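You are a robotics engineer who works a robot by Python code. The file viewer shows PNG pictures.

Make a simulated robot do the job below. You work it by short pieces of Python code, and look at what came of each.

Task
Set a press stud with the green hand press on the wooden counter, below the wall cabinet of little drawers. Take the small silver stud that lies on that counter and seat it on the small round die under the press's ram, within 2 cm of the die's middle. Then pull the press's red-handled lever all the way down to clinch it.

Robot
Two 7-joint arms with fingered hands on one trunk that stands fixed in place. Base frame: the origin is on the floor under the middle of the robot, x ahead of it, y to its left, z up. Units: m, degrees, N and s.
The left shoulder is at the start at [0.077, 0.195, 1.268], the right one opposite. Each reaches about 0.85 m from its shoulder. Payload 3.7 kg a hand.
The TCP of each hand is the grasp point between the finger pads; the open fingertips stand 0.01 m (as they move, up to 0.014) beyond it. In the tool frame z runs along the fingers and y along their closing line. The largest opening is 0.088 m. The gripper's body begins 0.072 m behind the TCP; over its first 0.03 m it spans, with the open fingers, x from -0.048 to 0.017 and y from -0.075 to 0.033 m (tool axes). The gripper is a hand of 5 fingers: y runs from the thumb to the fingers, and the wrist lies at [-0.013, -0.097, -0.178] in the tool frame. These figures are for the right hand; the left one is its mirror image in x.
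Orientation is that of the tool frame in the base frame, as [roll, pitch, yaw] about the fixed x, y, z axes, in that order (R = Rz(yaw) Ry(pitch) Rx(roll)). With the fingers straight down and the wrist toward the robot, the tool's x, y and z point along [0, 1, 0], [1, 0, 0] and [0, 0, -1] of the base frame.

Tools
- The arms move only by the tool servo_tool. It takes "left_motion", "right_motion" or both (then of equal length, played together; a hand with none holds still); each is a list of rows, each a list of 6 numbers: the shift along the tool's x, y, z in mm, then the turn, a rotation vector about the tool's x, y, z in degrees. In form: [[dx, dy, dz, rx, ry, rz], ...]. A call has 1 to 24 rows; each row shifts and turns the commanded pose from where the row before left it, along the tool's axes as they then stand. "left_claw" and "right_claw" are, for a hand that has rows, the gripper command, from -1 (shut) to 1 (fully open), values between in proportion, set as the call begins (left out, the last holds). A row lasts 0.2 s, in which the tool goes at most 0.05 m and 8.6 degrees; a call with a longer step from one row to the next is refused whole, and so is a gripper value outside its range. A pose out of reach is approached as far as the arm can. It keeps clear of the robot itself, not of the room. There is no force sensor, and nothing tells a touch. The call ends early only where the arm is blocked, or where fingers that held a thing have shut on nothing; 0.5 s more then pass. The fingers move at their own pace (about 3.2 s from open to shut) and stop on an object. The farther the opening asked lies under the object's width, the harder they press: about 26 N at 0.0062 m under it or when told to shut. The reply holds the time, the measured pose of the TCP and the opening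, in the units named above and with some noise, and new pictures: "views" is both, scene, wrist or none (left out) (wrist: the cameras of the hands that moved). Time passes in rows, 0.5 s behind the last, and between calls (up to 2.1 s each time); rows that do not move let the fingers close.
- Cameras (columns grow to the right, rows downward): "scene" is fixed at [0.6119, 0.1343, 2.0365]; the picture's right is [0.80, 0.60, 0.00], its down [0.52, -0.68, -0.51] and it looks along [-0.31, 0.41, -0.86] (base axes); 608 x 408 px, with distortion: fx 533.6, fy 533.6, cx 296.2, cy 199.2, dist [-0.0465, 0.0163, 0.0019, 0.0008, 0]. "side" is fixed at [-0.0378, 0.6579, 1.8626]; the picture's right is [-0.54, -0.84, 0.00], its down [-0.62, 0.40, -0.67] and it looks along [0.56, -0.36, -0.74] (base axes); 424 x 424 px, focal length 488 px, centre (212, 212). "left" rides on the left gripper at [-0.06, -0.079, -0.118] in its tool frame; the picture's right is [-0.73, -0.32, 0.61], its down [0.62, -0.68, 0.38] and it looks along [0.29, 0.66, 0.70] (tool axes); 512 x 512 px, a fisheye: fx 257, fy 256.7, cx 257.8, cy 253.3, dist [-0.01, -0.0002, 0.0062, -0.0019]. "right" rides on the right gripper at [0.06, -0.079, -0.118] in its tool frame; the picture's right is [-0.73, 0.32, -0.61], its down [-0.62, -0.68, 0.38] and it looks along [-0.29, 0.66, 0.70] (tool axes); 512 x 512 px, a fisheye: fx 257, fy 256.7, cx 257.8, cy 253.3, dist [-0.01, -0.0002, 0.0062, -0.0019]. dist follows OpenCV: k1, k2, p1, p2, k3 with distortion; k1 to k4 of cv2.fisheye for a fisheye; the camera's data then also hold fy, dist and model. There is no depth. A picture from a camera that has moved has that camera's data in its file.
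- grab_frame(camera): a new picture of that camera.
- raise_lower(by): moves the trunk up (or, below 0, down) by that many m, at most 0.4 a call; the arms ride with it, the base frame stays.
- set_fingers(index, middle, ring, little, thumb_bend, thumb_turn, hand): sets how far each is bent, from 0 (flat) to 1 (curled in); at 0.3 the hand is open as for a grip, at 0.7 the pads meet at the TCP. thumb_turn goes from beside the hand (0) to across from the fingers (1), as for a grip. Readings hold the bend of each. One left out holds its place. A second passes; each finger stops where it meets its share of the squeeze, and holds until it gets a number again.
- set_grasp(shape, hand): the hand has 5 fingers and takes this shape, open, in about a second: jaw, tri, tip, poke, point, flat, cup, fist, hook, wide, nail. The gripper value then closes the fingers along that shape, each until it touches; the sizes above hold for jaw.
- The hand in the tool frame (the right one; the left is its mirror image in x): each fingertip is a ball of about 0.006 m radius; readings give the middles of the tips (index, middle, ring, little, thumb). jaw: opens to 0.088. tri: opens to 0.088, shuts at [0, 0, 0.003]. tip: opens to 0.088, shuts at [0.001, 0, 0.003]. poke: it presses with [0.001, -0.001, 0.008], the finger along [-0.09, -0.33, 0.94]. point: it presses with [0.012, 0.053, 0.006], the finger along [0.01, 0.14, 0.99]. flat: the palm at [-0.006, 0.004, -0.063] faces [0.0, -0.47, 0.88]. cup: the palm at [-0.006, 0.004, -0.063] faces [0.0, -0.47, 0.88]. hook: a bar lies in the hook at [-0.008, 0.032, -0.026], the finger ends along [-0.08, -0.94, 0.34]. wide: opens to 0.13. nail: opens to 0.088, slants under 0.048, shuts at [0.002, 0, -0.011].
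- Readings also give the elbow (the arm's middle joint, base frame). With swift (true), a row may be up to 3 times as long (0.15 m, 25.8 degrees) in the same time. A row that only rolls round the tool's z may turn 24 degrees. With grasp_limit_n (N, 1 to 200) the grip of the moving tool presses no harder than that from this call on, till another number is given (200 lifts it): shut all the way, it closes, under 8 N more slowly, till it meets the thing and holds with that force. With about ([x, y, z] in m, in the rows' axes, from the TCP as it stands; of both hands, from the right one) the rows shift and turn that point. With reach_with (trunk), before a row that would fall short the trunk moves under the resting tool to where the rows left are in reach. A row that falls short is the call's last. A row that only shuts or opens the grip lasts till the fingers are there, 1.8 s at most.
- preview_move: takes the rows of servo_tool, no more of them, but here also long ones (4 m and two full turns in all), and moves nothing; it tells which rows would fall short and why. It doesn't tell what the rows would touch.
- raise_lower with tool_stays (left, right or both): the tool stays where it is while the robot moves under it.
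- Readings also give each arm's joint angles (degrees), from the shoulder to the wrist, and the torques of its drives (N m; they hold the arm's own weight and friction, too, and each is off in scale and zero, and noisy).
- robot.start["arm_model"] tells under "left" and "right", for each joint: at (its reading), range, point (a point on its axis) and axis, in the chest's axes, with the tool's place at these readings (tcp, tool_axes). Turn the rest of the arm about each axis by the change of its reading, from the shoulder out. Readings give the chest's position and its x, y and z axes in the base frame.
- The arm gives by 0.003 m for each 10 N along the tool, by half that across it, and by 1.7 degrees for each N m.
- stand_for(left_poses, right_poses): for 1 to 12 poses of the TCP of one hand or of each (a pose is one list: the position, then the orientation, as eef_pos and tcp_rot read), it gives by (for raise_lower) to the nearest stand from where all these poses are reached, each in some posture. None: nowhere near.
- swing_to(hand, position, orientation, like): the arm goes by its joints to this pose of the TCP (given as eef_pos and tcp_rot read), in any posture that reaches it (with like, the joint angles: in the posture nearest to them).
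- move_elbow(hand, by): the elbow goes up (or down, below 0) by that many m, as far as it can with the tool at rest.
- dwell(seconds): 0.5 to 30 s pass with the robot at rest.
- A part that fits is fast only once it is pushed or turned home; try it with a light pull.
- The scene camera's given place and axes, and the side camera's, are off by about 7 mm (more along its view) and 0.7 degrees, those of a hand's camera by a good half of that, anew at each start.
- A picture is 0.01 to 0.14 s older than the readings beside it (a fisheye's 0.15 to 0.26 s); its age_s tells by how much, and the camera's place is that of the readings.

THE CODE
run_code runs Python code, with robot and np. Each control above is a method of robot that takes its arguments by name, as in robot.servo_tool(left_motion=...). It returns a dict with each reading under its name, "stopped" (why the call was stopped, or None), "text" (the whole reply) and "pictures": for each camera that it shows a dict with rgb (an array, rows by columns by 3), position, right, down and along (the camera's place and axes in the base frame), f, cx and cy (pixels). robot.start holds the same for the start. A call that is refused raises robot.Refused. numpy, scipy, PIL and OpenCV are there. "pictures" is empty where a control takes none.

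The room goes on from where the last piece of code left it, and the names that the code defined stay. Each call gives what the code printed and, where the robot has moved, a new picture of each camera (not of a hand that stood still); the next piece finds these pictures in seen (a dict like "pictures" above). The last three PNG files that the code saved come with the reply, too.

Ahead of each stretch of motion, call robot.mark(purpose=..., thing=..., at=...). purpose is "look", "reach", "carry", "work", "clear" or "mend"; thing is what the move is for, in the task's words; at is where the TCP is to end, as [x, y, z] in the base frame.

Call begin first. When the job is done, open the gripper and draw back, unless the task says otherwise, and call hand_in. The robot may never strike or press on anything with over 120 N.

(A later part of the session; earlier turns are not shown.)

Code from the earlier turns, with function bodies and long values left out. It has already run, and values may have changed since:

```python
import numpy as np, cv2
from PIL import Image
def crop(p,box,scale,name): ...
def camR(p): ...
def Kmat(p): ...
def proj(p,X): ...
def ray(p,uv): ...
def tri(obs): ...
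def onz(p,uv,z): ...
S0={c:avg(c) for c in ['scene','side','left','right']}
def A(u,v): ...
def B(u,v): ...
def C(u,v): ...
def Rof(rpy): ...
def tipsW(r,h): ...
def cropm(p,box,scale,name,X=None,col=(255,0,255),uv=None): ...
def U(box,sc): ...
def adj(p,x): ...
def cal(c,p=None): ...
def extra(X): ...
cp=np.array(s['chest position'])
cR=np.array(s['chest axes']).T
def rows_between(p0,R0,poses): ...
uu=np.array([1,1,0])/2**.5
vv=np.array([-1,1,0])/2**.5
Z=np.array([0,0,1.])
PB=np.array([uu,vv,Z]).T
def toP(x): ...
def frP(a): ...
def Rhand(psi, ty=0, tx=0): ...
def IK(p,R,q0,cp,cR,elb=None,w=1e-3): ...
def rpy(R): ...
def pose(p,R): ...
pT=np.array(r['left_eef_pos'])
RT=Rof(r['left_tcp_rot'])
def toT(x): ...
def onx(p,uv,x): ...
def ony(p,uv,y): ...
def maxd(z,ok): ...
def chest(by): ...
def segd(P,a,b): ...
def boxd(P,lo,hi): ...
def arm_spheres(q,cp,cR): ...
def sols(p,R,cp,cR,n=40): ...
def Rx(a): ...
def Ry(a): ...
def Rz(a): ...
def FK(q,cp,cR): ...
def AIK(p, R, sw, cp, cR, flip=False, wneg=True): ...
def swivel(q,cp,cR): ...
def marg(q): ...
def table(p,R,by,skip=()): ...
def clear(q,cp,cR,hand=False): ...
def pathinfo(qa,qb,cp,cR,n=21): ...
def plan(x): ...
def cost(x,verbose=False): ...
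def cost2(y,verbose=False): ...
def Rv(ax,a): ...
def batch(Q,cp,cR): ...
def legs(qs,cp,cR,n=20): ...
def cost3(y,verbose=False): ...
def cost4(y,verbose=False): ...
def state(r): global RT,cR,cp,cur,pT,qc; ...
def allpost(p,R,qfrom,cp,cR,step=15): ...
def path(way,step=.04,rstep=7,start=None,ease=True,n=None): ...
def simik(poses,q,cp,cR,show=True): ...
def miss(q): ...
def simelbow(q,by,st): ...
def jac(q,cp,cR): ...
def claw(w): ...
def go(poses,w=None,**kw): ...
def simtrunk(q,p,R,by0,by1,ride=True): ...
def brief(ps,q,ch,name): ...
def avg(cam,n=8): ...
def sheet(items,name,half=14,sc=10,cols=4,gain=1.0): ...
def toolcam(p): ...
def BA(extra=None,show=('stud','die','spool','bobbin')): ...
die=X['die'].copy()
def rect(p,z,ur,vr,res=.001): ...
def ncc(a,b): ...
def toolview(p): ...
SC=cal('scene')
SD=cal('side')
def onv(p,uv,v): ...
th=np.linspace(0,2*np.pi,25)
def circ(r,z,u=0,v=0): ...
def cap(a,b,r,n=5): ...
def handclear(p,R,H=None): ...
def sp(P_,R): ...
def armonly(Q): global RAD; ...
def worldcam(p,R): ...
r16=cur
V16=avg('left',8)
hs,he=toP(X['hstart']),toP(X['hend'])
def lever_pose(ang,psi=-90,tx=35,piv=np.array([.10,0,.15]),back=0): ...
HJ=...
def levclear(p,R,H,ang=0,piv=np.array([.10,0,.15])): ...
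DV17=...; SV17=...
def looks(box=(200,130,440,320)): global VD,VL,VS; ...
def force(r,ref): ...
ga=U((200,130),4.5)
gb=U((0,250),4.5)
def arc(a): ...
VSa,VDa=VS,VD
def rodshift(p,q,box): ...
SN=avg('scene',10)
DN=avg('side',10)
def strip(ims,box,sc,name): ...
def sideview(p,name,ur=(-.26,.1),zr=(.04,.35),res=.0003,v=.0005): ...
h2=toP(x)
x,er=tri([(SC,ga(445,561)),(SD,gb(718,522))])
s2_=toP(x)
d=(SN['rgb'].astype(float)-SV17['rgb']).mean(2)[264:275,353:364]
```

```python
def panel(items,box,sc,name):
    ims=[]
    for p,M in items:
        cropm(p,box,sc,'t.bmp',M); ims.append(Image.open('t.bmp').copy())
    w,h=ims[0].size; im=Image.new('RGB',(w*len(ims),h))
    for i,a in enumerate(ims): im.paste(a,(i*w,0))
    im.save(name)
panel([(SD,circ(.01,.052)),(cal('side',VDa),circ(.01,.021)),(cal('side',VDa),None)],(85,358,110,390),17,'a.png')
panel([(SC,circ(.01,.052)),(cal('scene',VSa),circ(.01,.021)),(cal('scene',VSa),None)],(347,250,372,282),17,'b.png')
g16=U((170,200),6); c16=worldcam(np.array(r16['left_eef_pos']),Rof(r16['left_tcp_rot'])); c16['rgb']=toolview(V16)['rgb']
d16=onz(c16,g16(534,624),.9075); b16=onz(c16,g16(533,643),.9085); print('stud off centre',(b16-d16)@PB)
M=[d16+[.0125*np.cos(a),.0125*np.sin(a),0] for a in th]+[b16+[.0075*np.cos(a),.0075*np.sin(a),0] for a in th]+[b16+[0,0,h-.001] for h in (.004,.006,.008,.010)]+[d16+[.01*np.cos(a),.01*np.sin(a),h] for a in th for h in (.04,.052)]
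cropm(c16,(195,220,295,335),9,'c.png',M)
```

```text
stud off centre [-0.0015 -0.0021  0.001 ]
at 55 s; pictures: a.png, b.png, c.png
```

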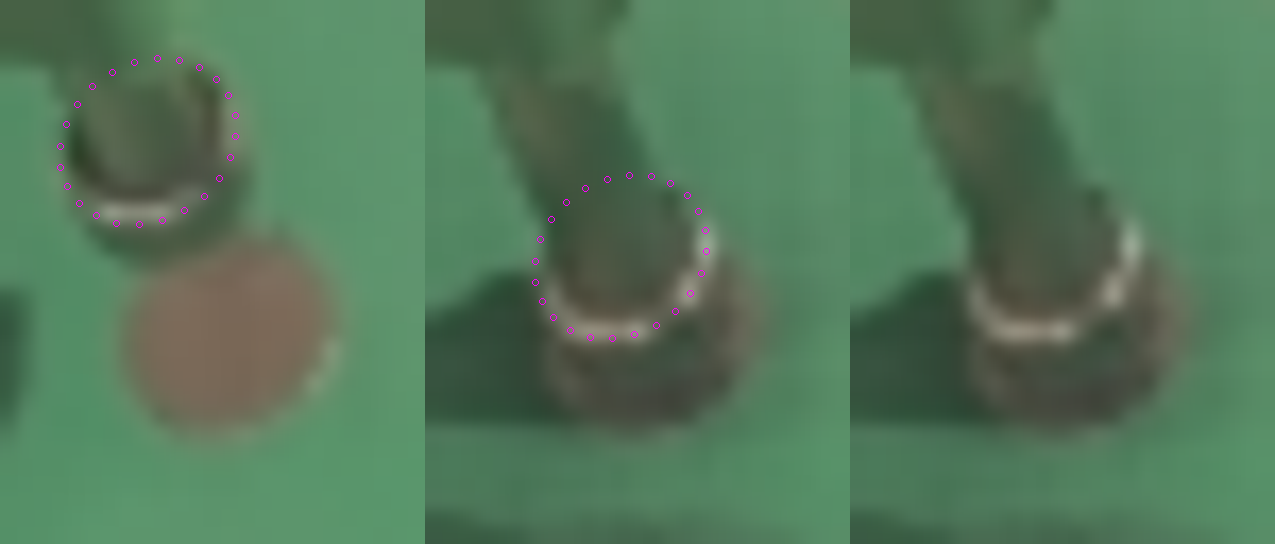

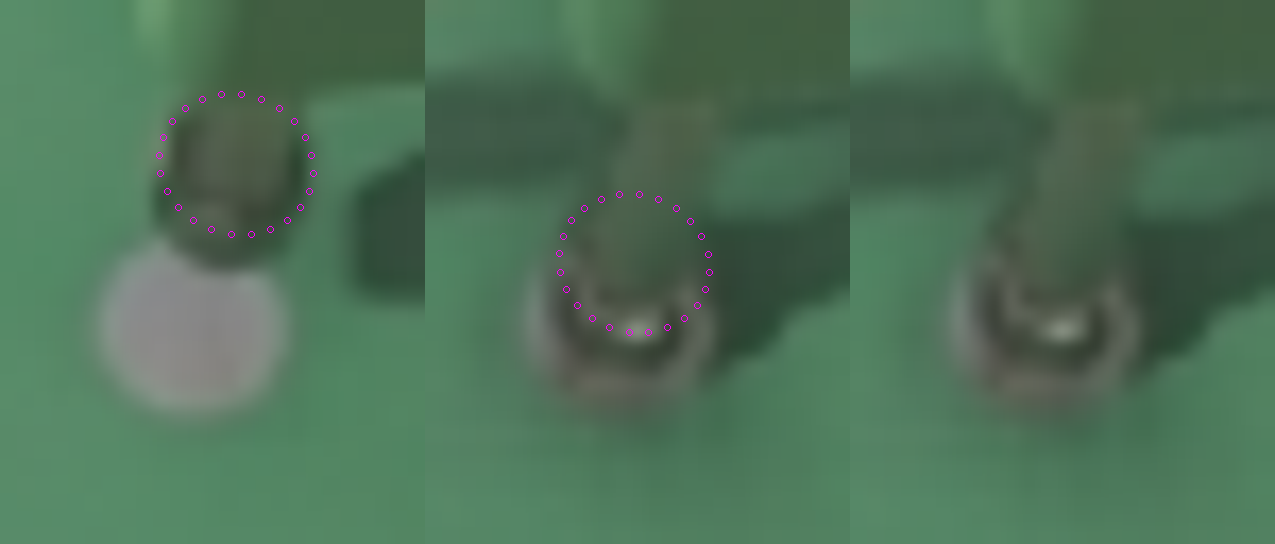

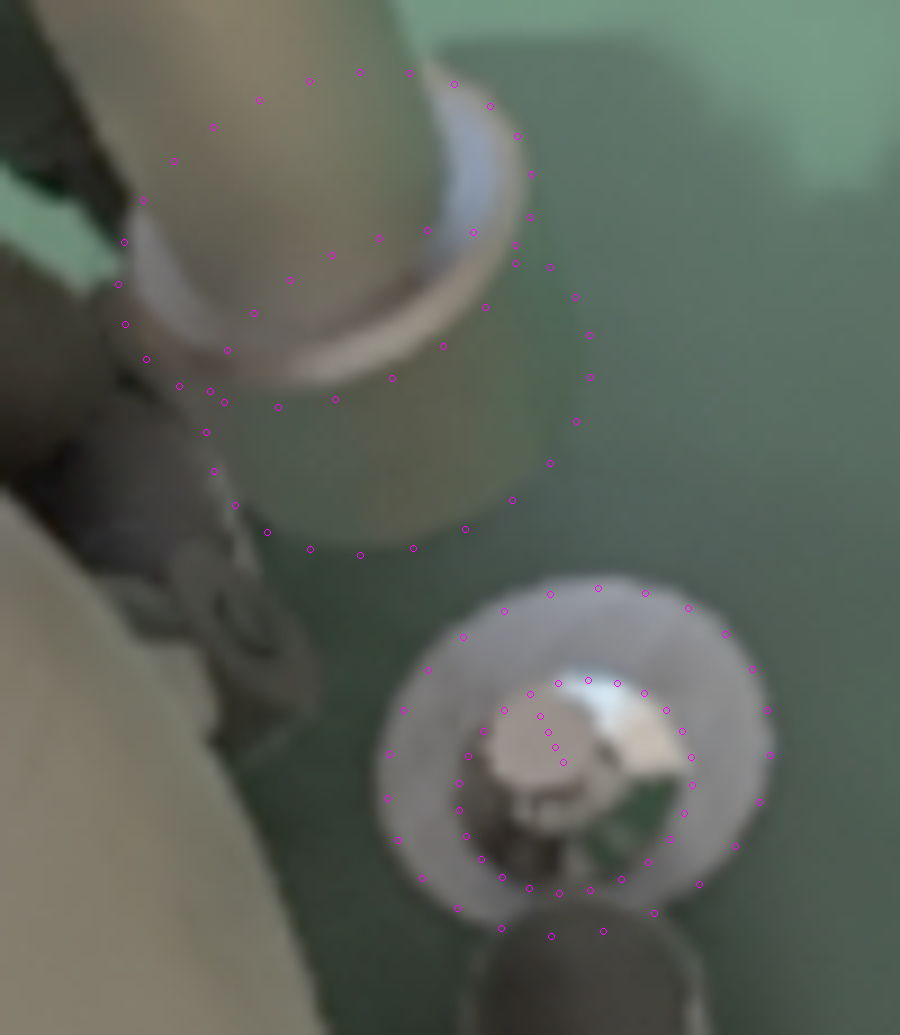

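```python
CMD=[pT.copy(),RT.copy()]
pA,RA=CMD[0].copy(),CMD[1].copy()
Rend=PB@Ry(np.radians(24))@PB.T@Rhand(-80,0,40)
ps=path([(pA-RA@[0,0,.07],RA),(frP([-.14,.085,.35]),Rend)],step=.03,start=CMD)
Q=np.array(simik(ps,qc,cp,cR,False)); print([levclear(*a,HJ) for a in ps],np.round(Q[-1]),armonly(Q))
pv=robot.preview_move(left_motion=rows_between(*CMD,ps))['text']; print(pv)
assert 'every row' in pv
robot.mark(purpose="clear",thing="red-handled lever",at=[float(a) for a in ps[-1][0]])
r=go([(pA,RA)]*3,w=.088)
if r['left_gripper_width']<.05: r=go([(pA,RA)]*4,w=.088)
if r['left_gripper_width']>=.05: r=go(ps+[ps[-1]],w=.088)
looks()
d=(VS['rgb'].astype(float)-SV17['rgb']).mean(2)[256:284,390:405]; print('counter diff',np.abs(d).max(),d.std())
u,v=proj(cal('left',VL),frP([.04,-.02,.05]))[0]; cropm(cal('left',VL),(int(u)-60,int(v)-60,int(u)+60,int(v)+60),8,'c.png')
```

```text
[7, 19, 27, 33, 46, 64, 74] [ -22.   67.   96.   76.  129. -108.  -22.] [0.104 0.121 0.2   0.299 0.191 0.486 0.387 0.251]
every row is in reach
left fingertips at the last pose, as now bent (base frame): [[0.279, 0.577, 1.263], [0.284, 0.588, 1.258], [0.289, 0.602, 1.252], [0.301, 0.615, 1.26], [0.279, 0.584, 1.261]]
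t 57.7 stopped None tcp [0.3238 0.4666 1.1775] P [-0.1894 -0.0284  0.2682] [145.1, 36.0, 44.7] w 0.0828 
   q [-24.   56.6  74.9  98.5 138.9 -94.2 -18.4] sw 48 tq [0.75, 15.11, 7.03, 4.01, 0.45, 0.38, 0.23] chest [0.0914 0.0004 1.219 ] 
   clear [-0.044 -0.001  0.146  0.256  0.188  0.307  0.397  0.281]
   err mm [1.5 2.8 3.2] deg [-0.28  0.28  0.2 ]
t 59.6 stopped None tcp [0.2777 0.5847 1.2615] P [-0.1385  0.0877  0.3522] [144.6, 24.1, 56.4] w 0.0828 
   q [ -22.3   67.7   96.3   74.6  128.3 -108.8  -21.8] sw 29 tq [0.0, 18.62, 4.55, 5.14, 0.42, 0.41, 0.21] chest [0.0913 0.0003 1.2191] 
   clear [0.079 0.103 0.224 0.327 0.221 0.422 0.386 0.274]
   err mm [-0.8  3.   2.2] deg [-0.31  0.41  0.4 ]
counter diff 2.3333333333333335 0.6130231888624968
at 60 s; pictures: scene, left, side, a.png, b.png, c.png
```

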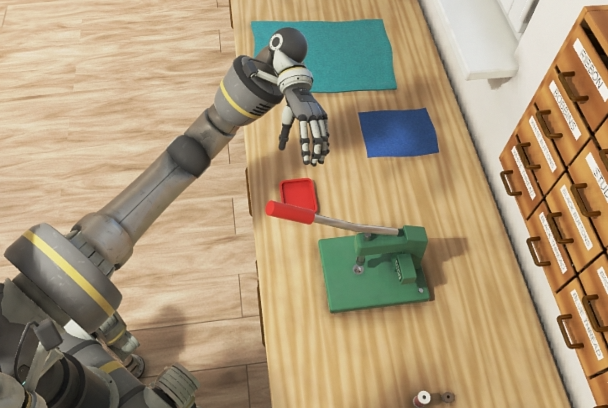

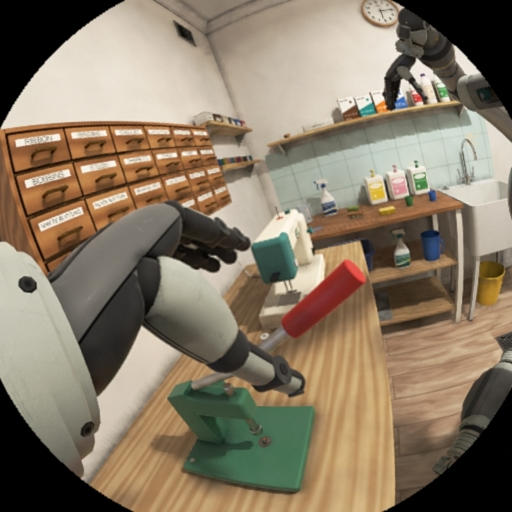

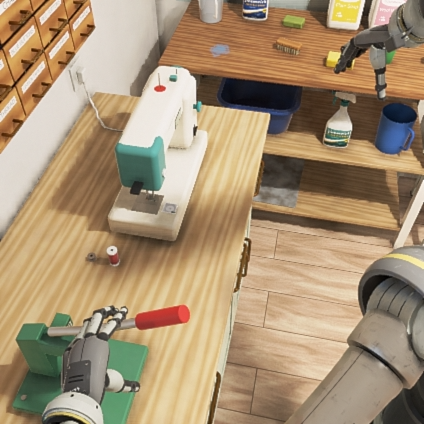

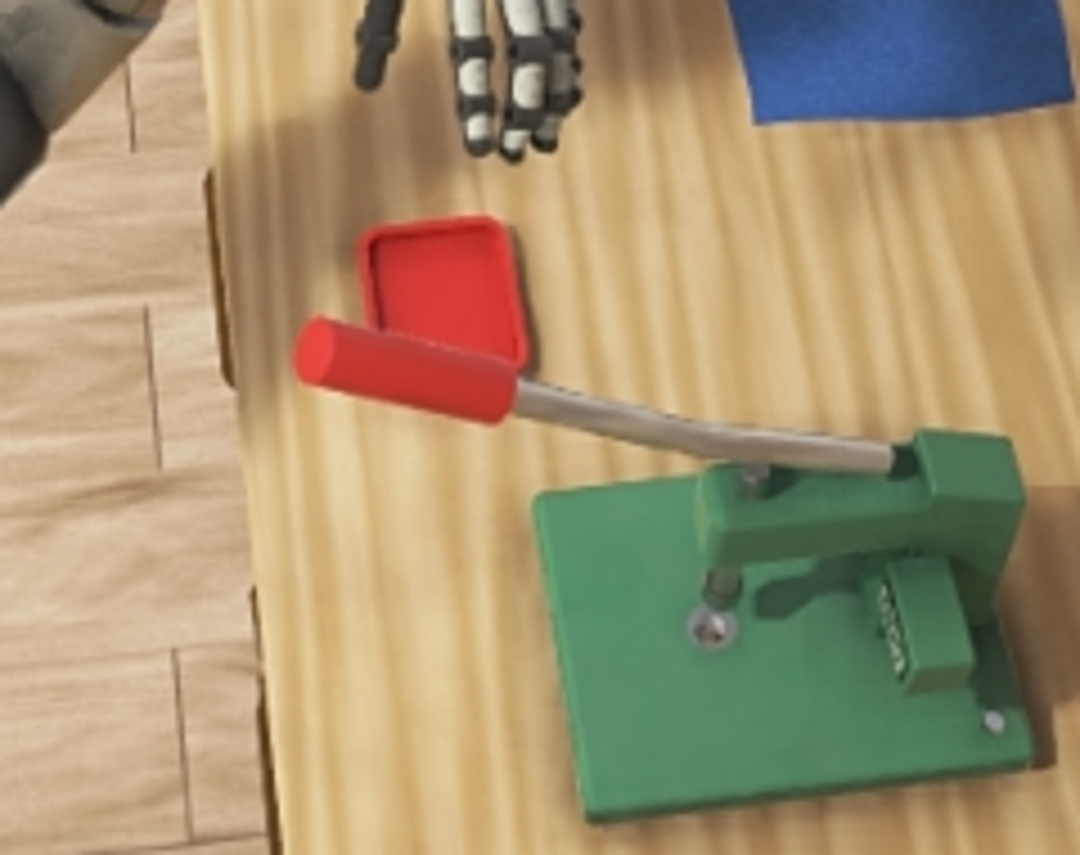

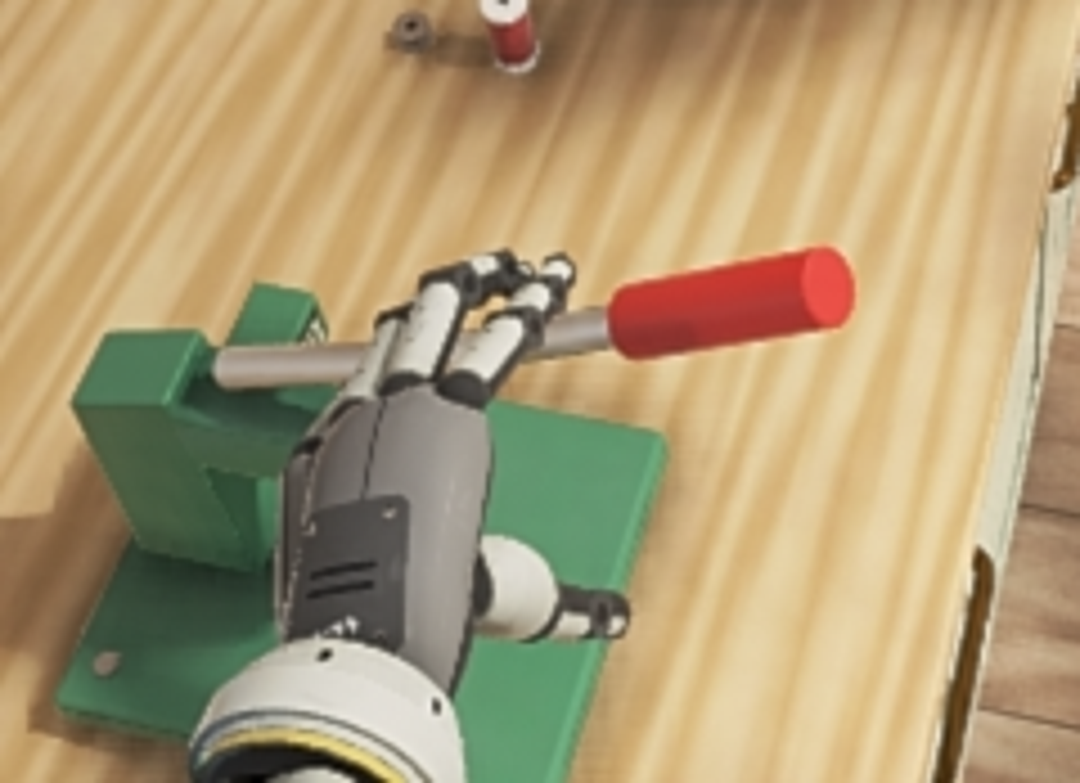

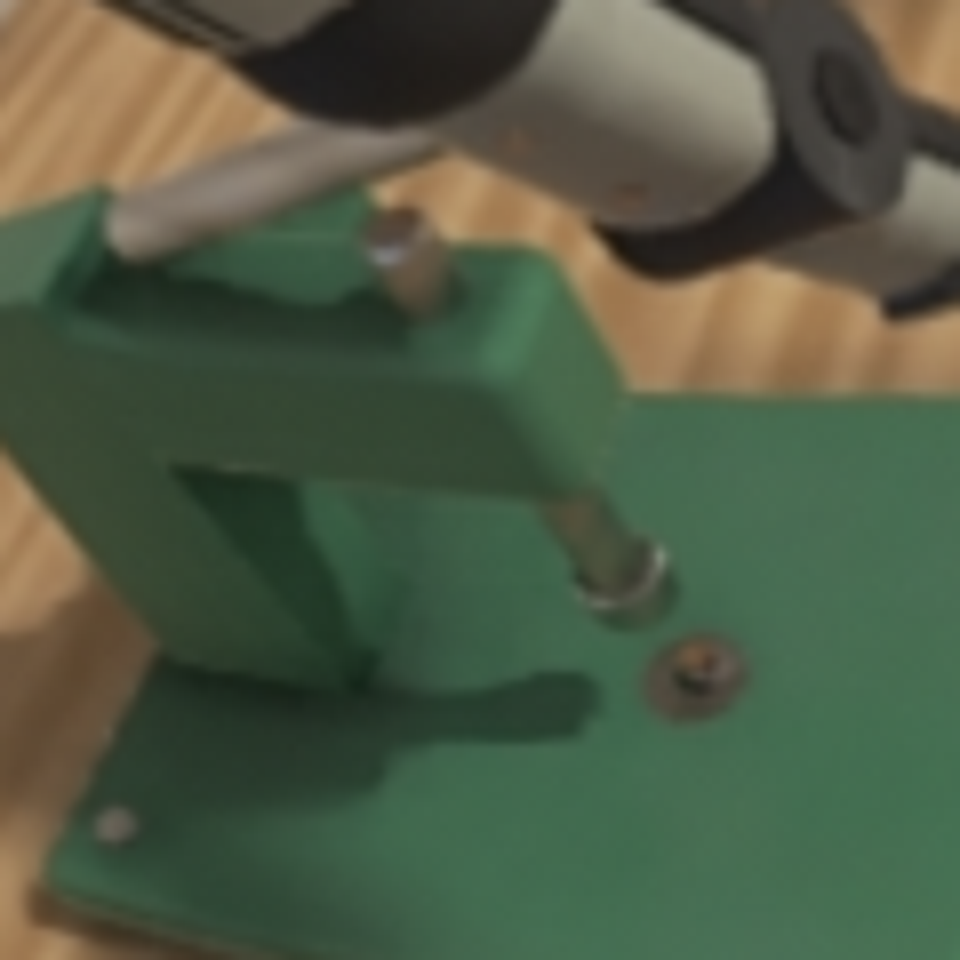

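Request:
hand_in()

```text
Handed in.
```

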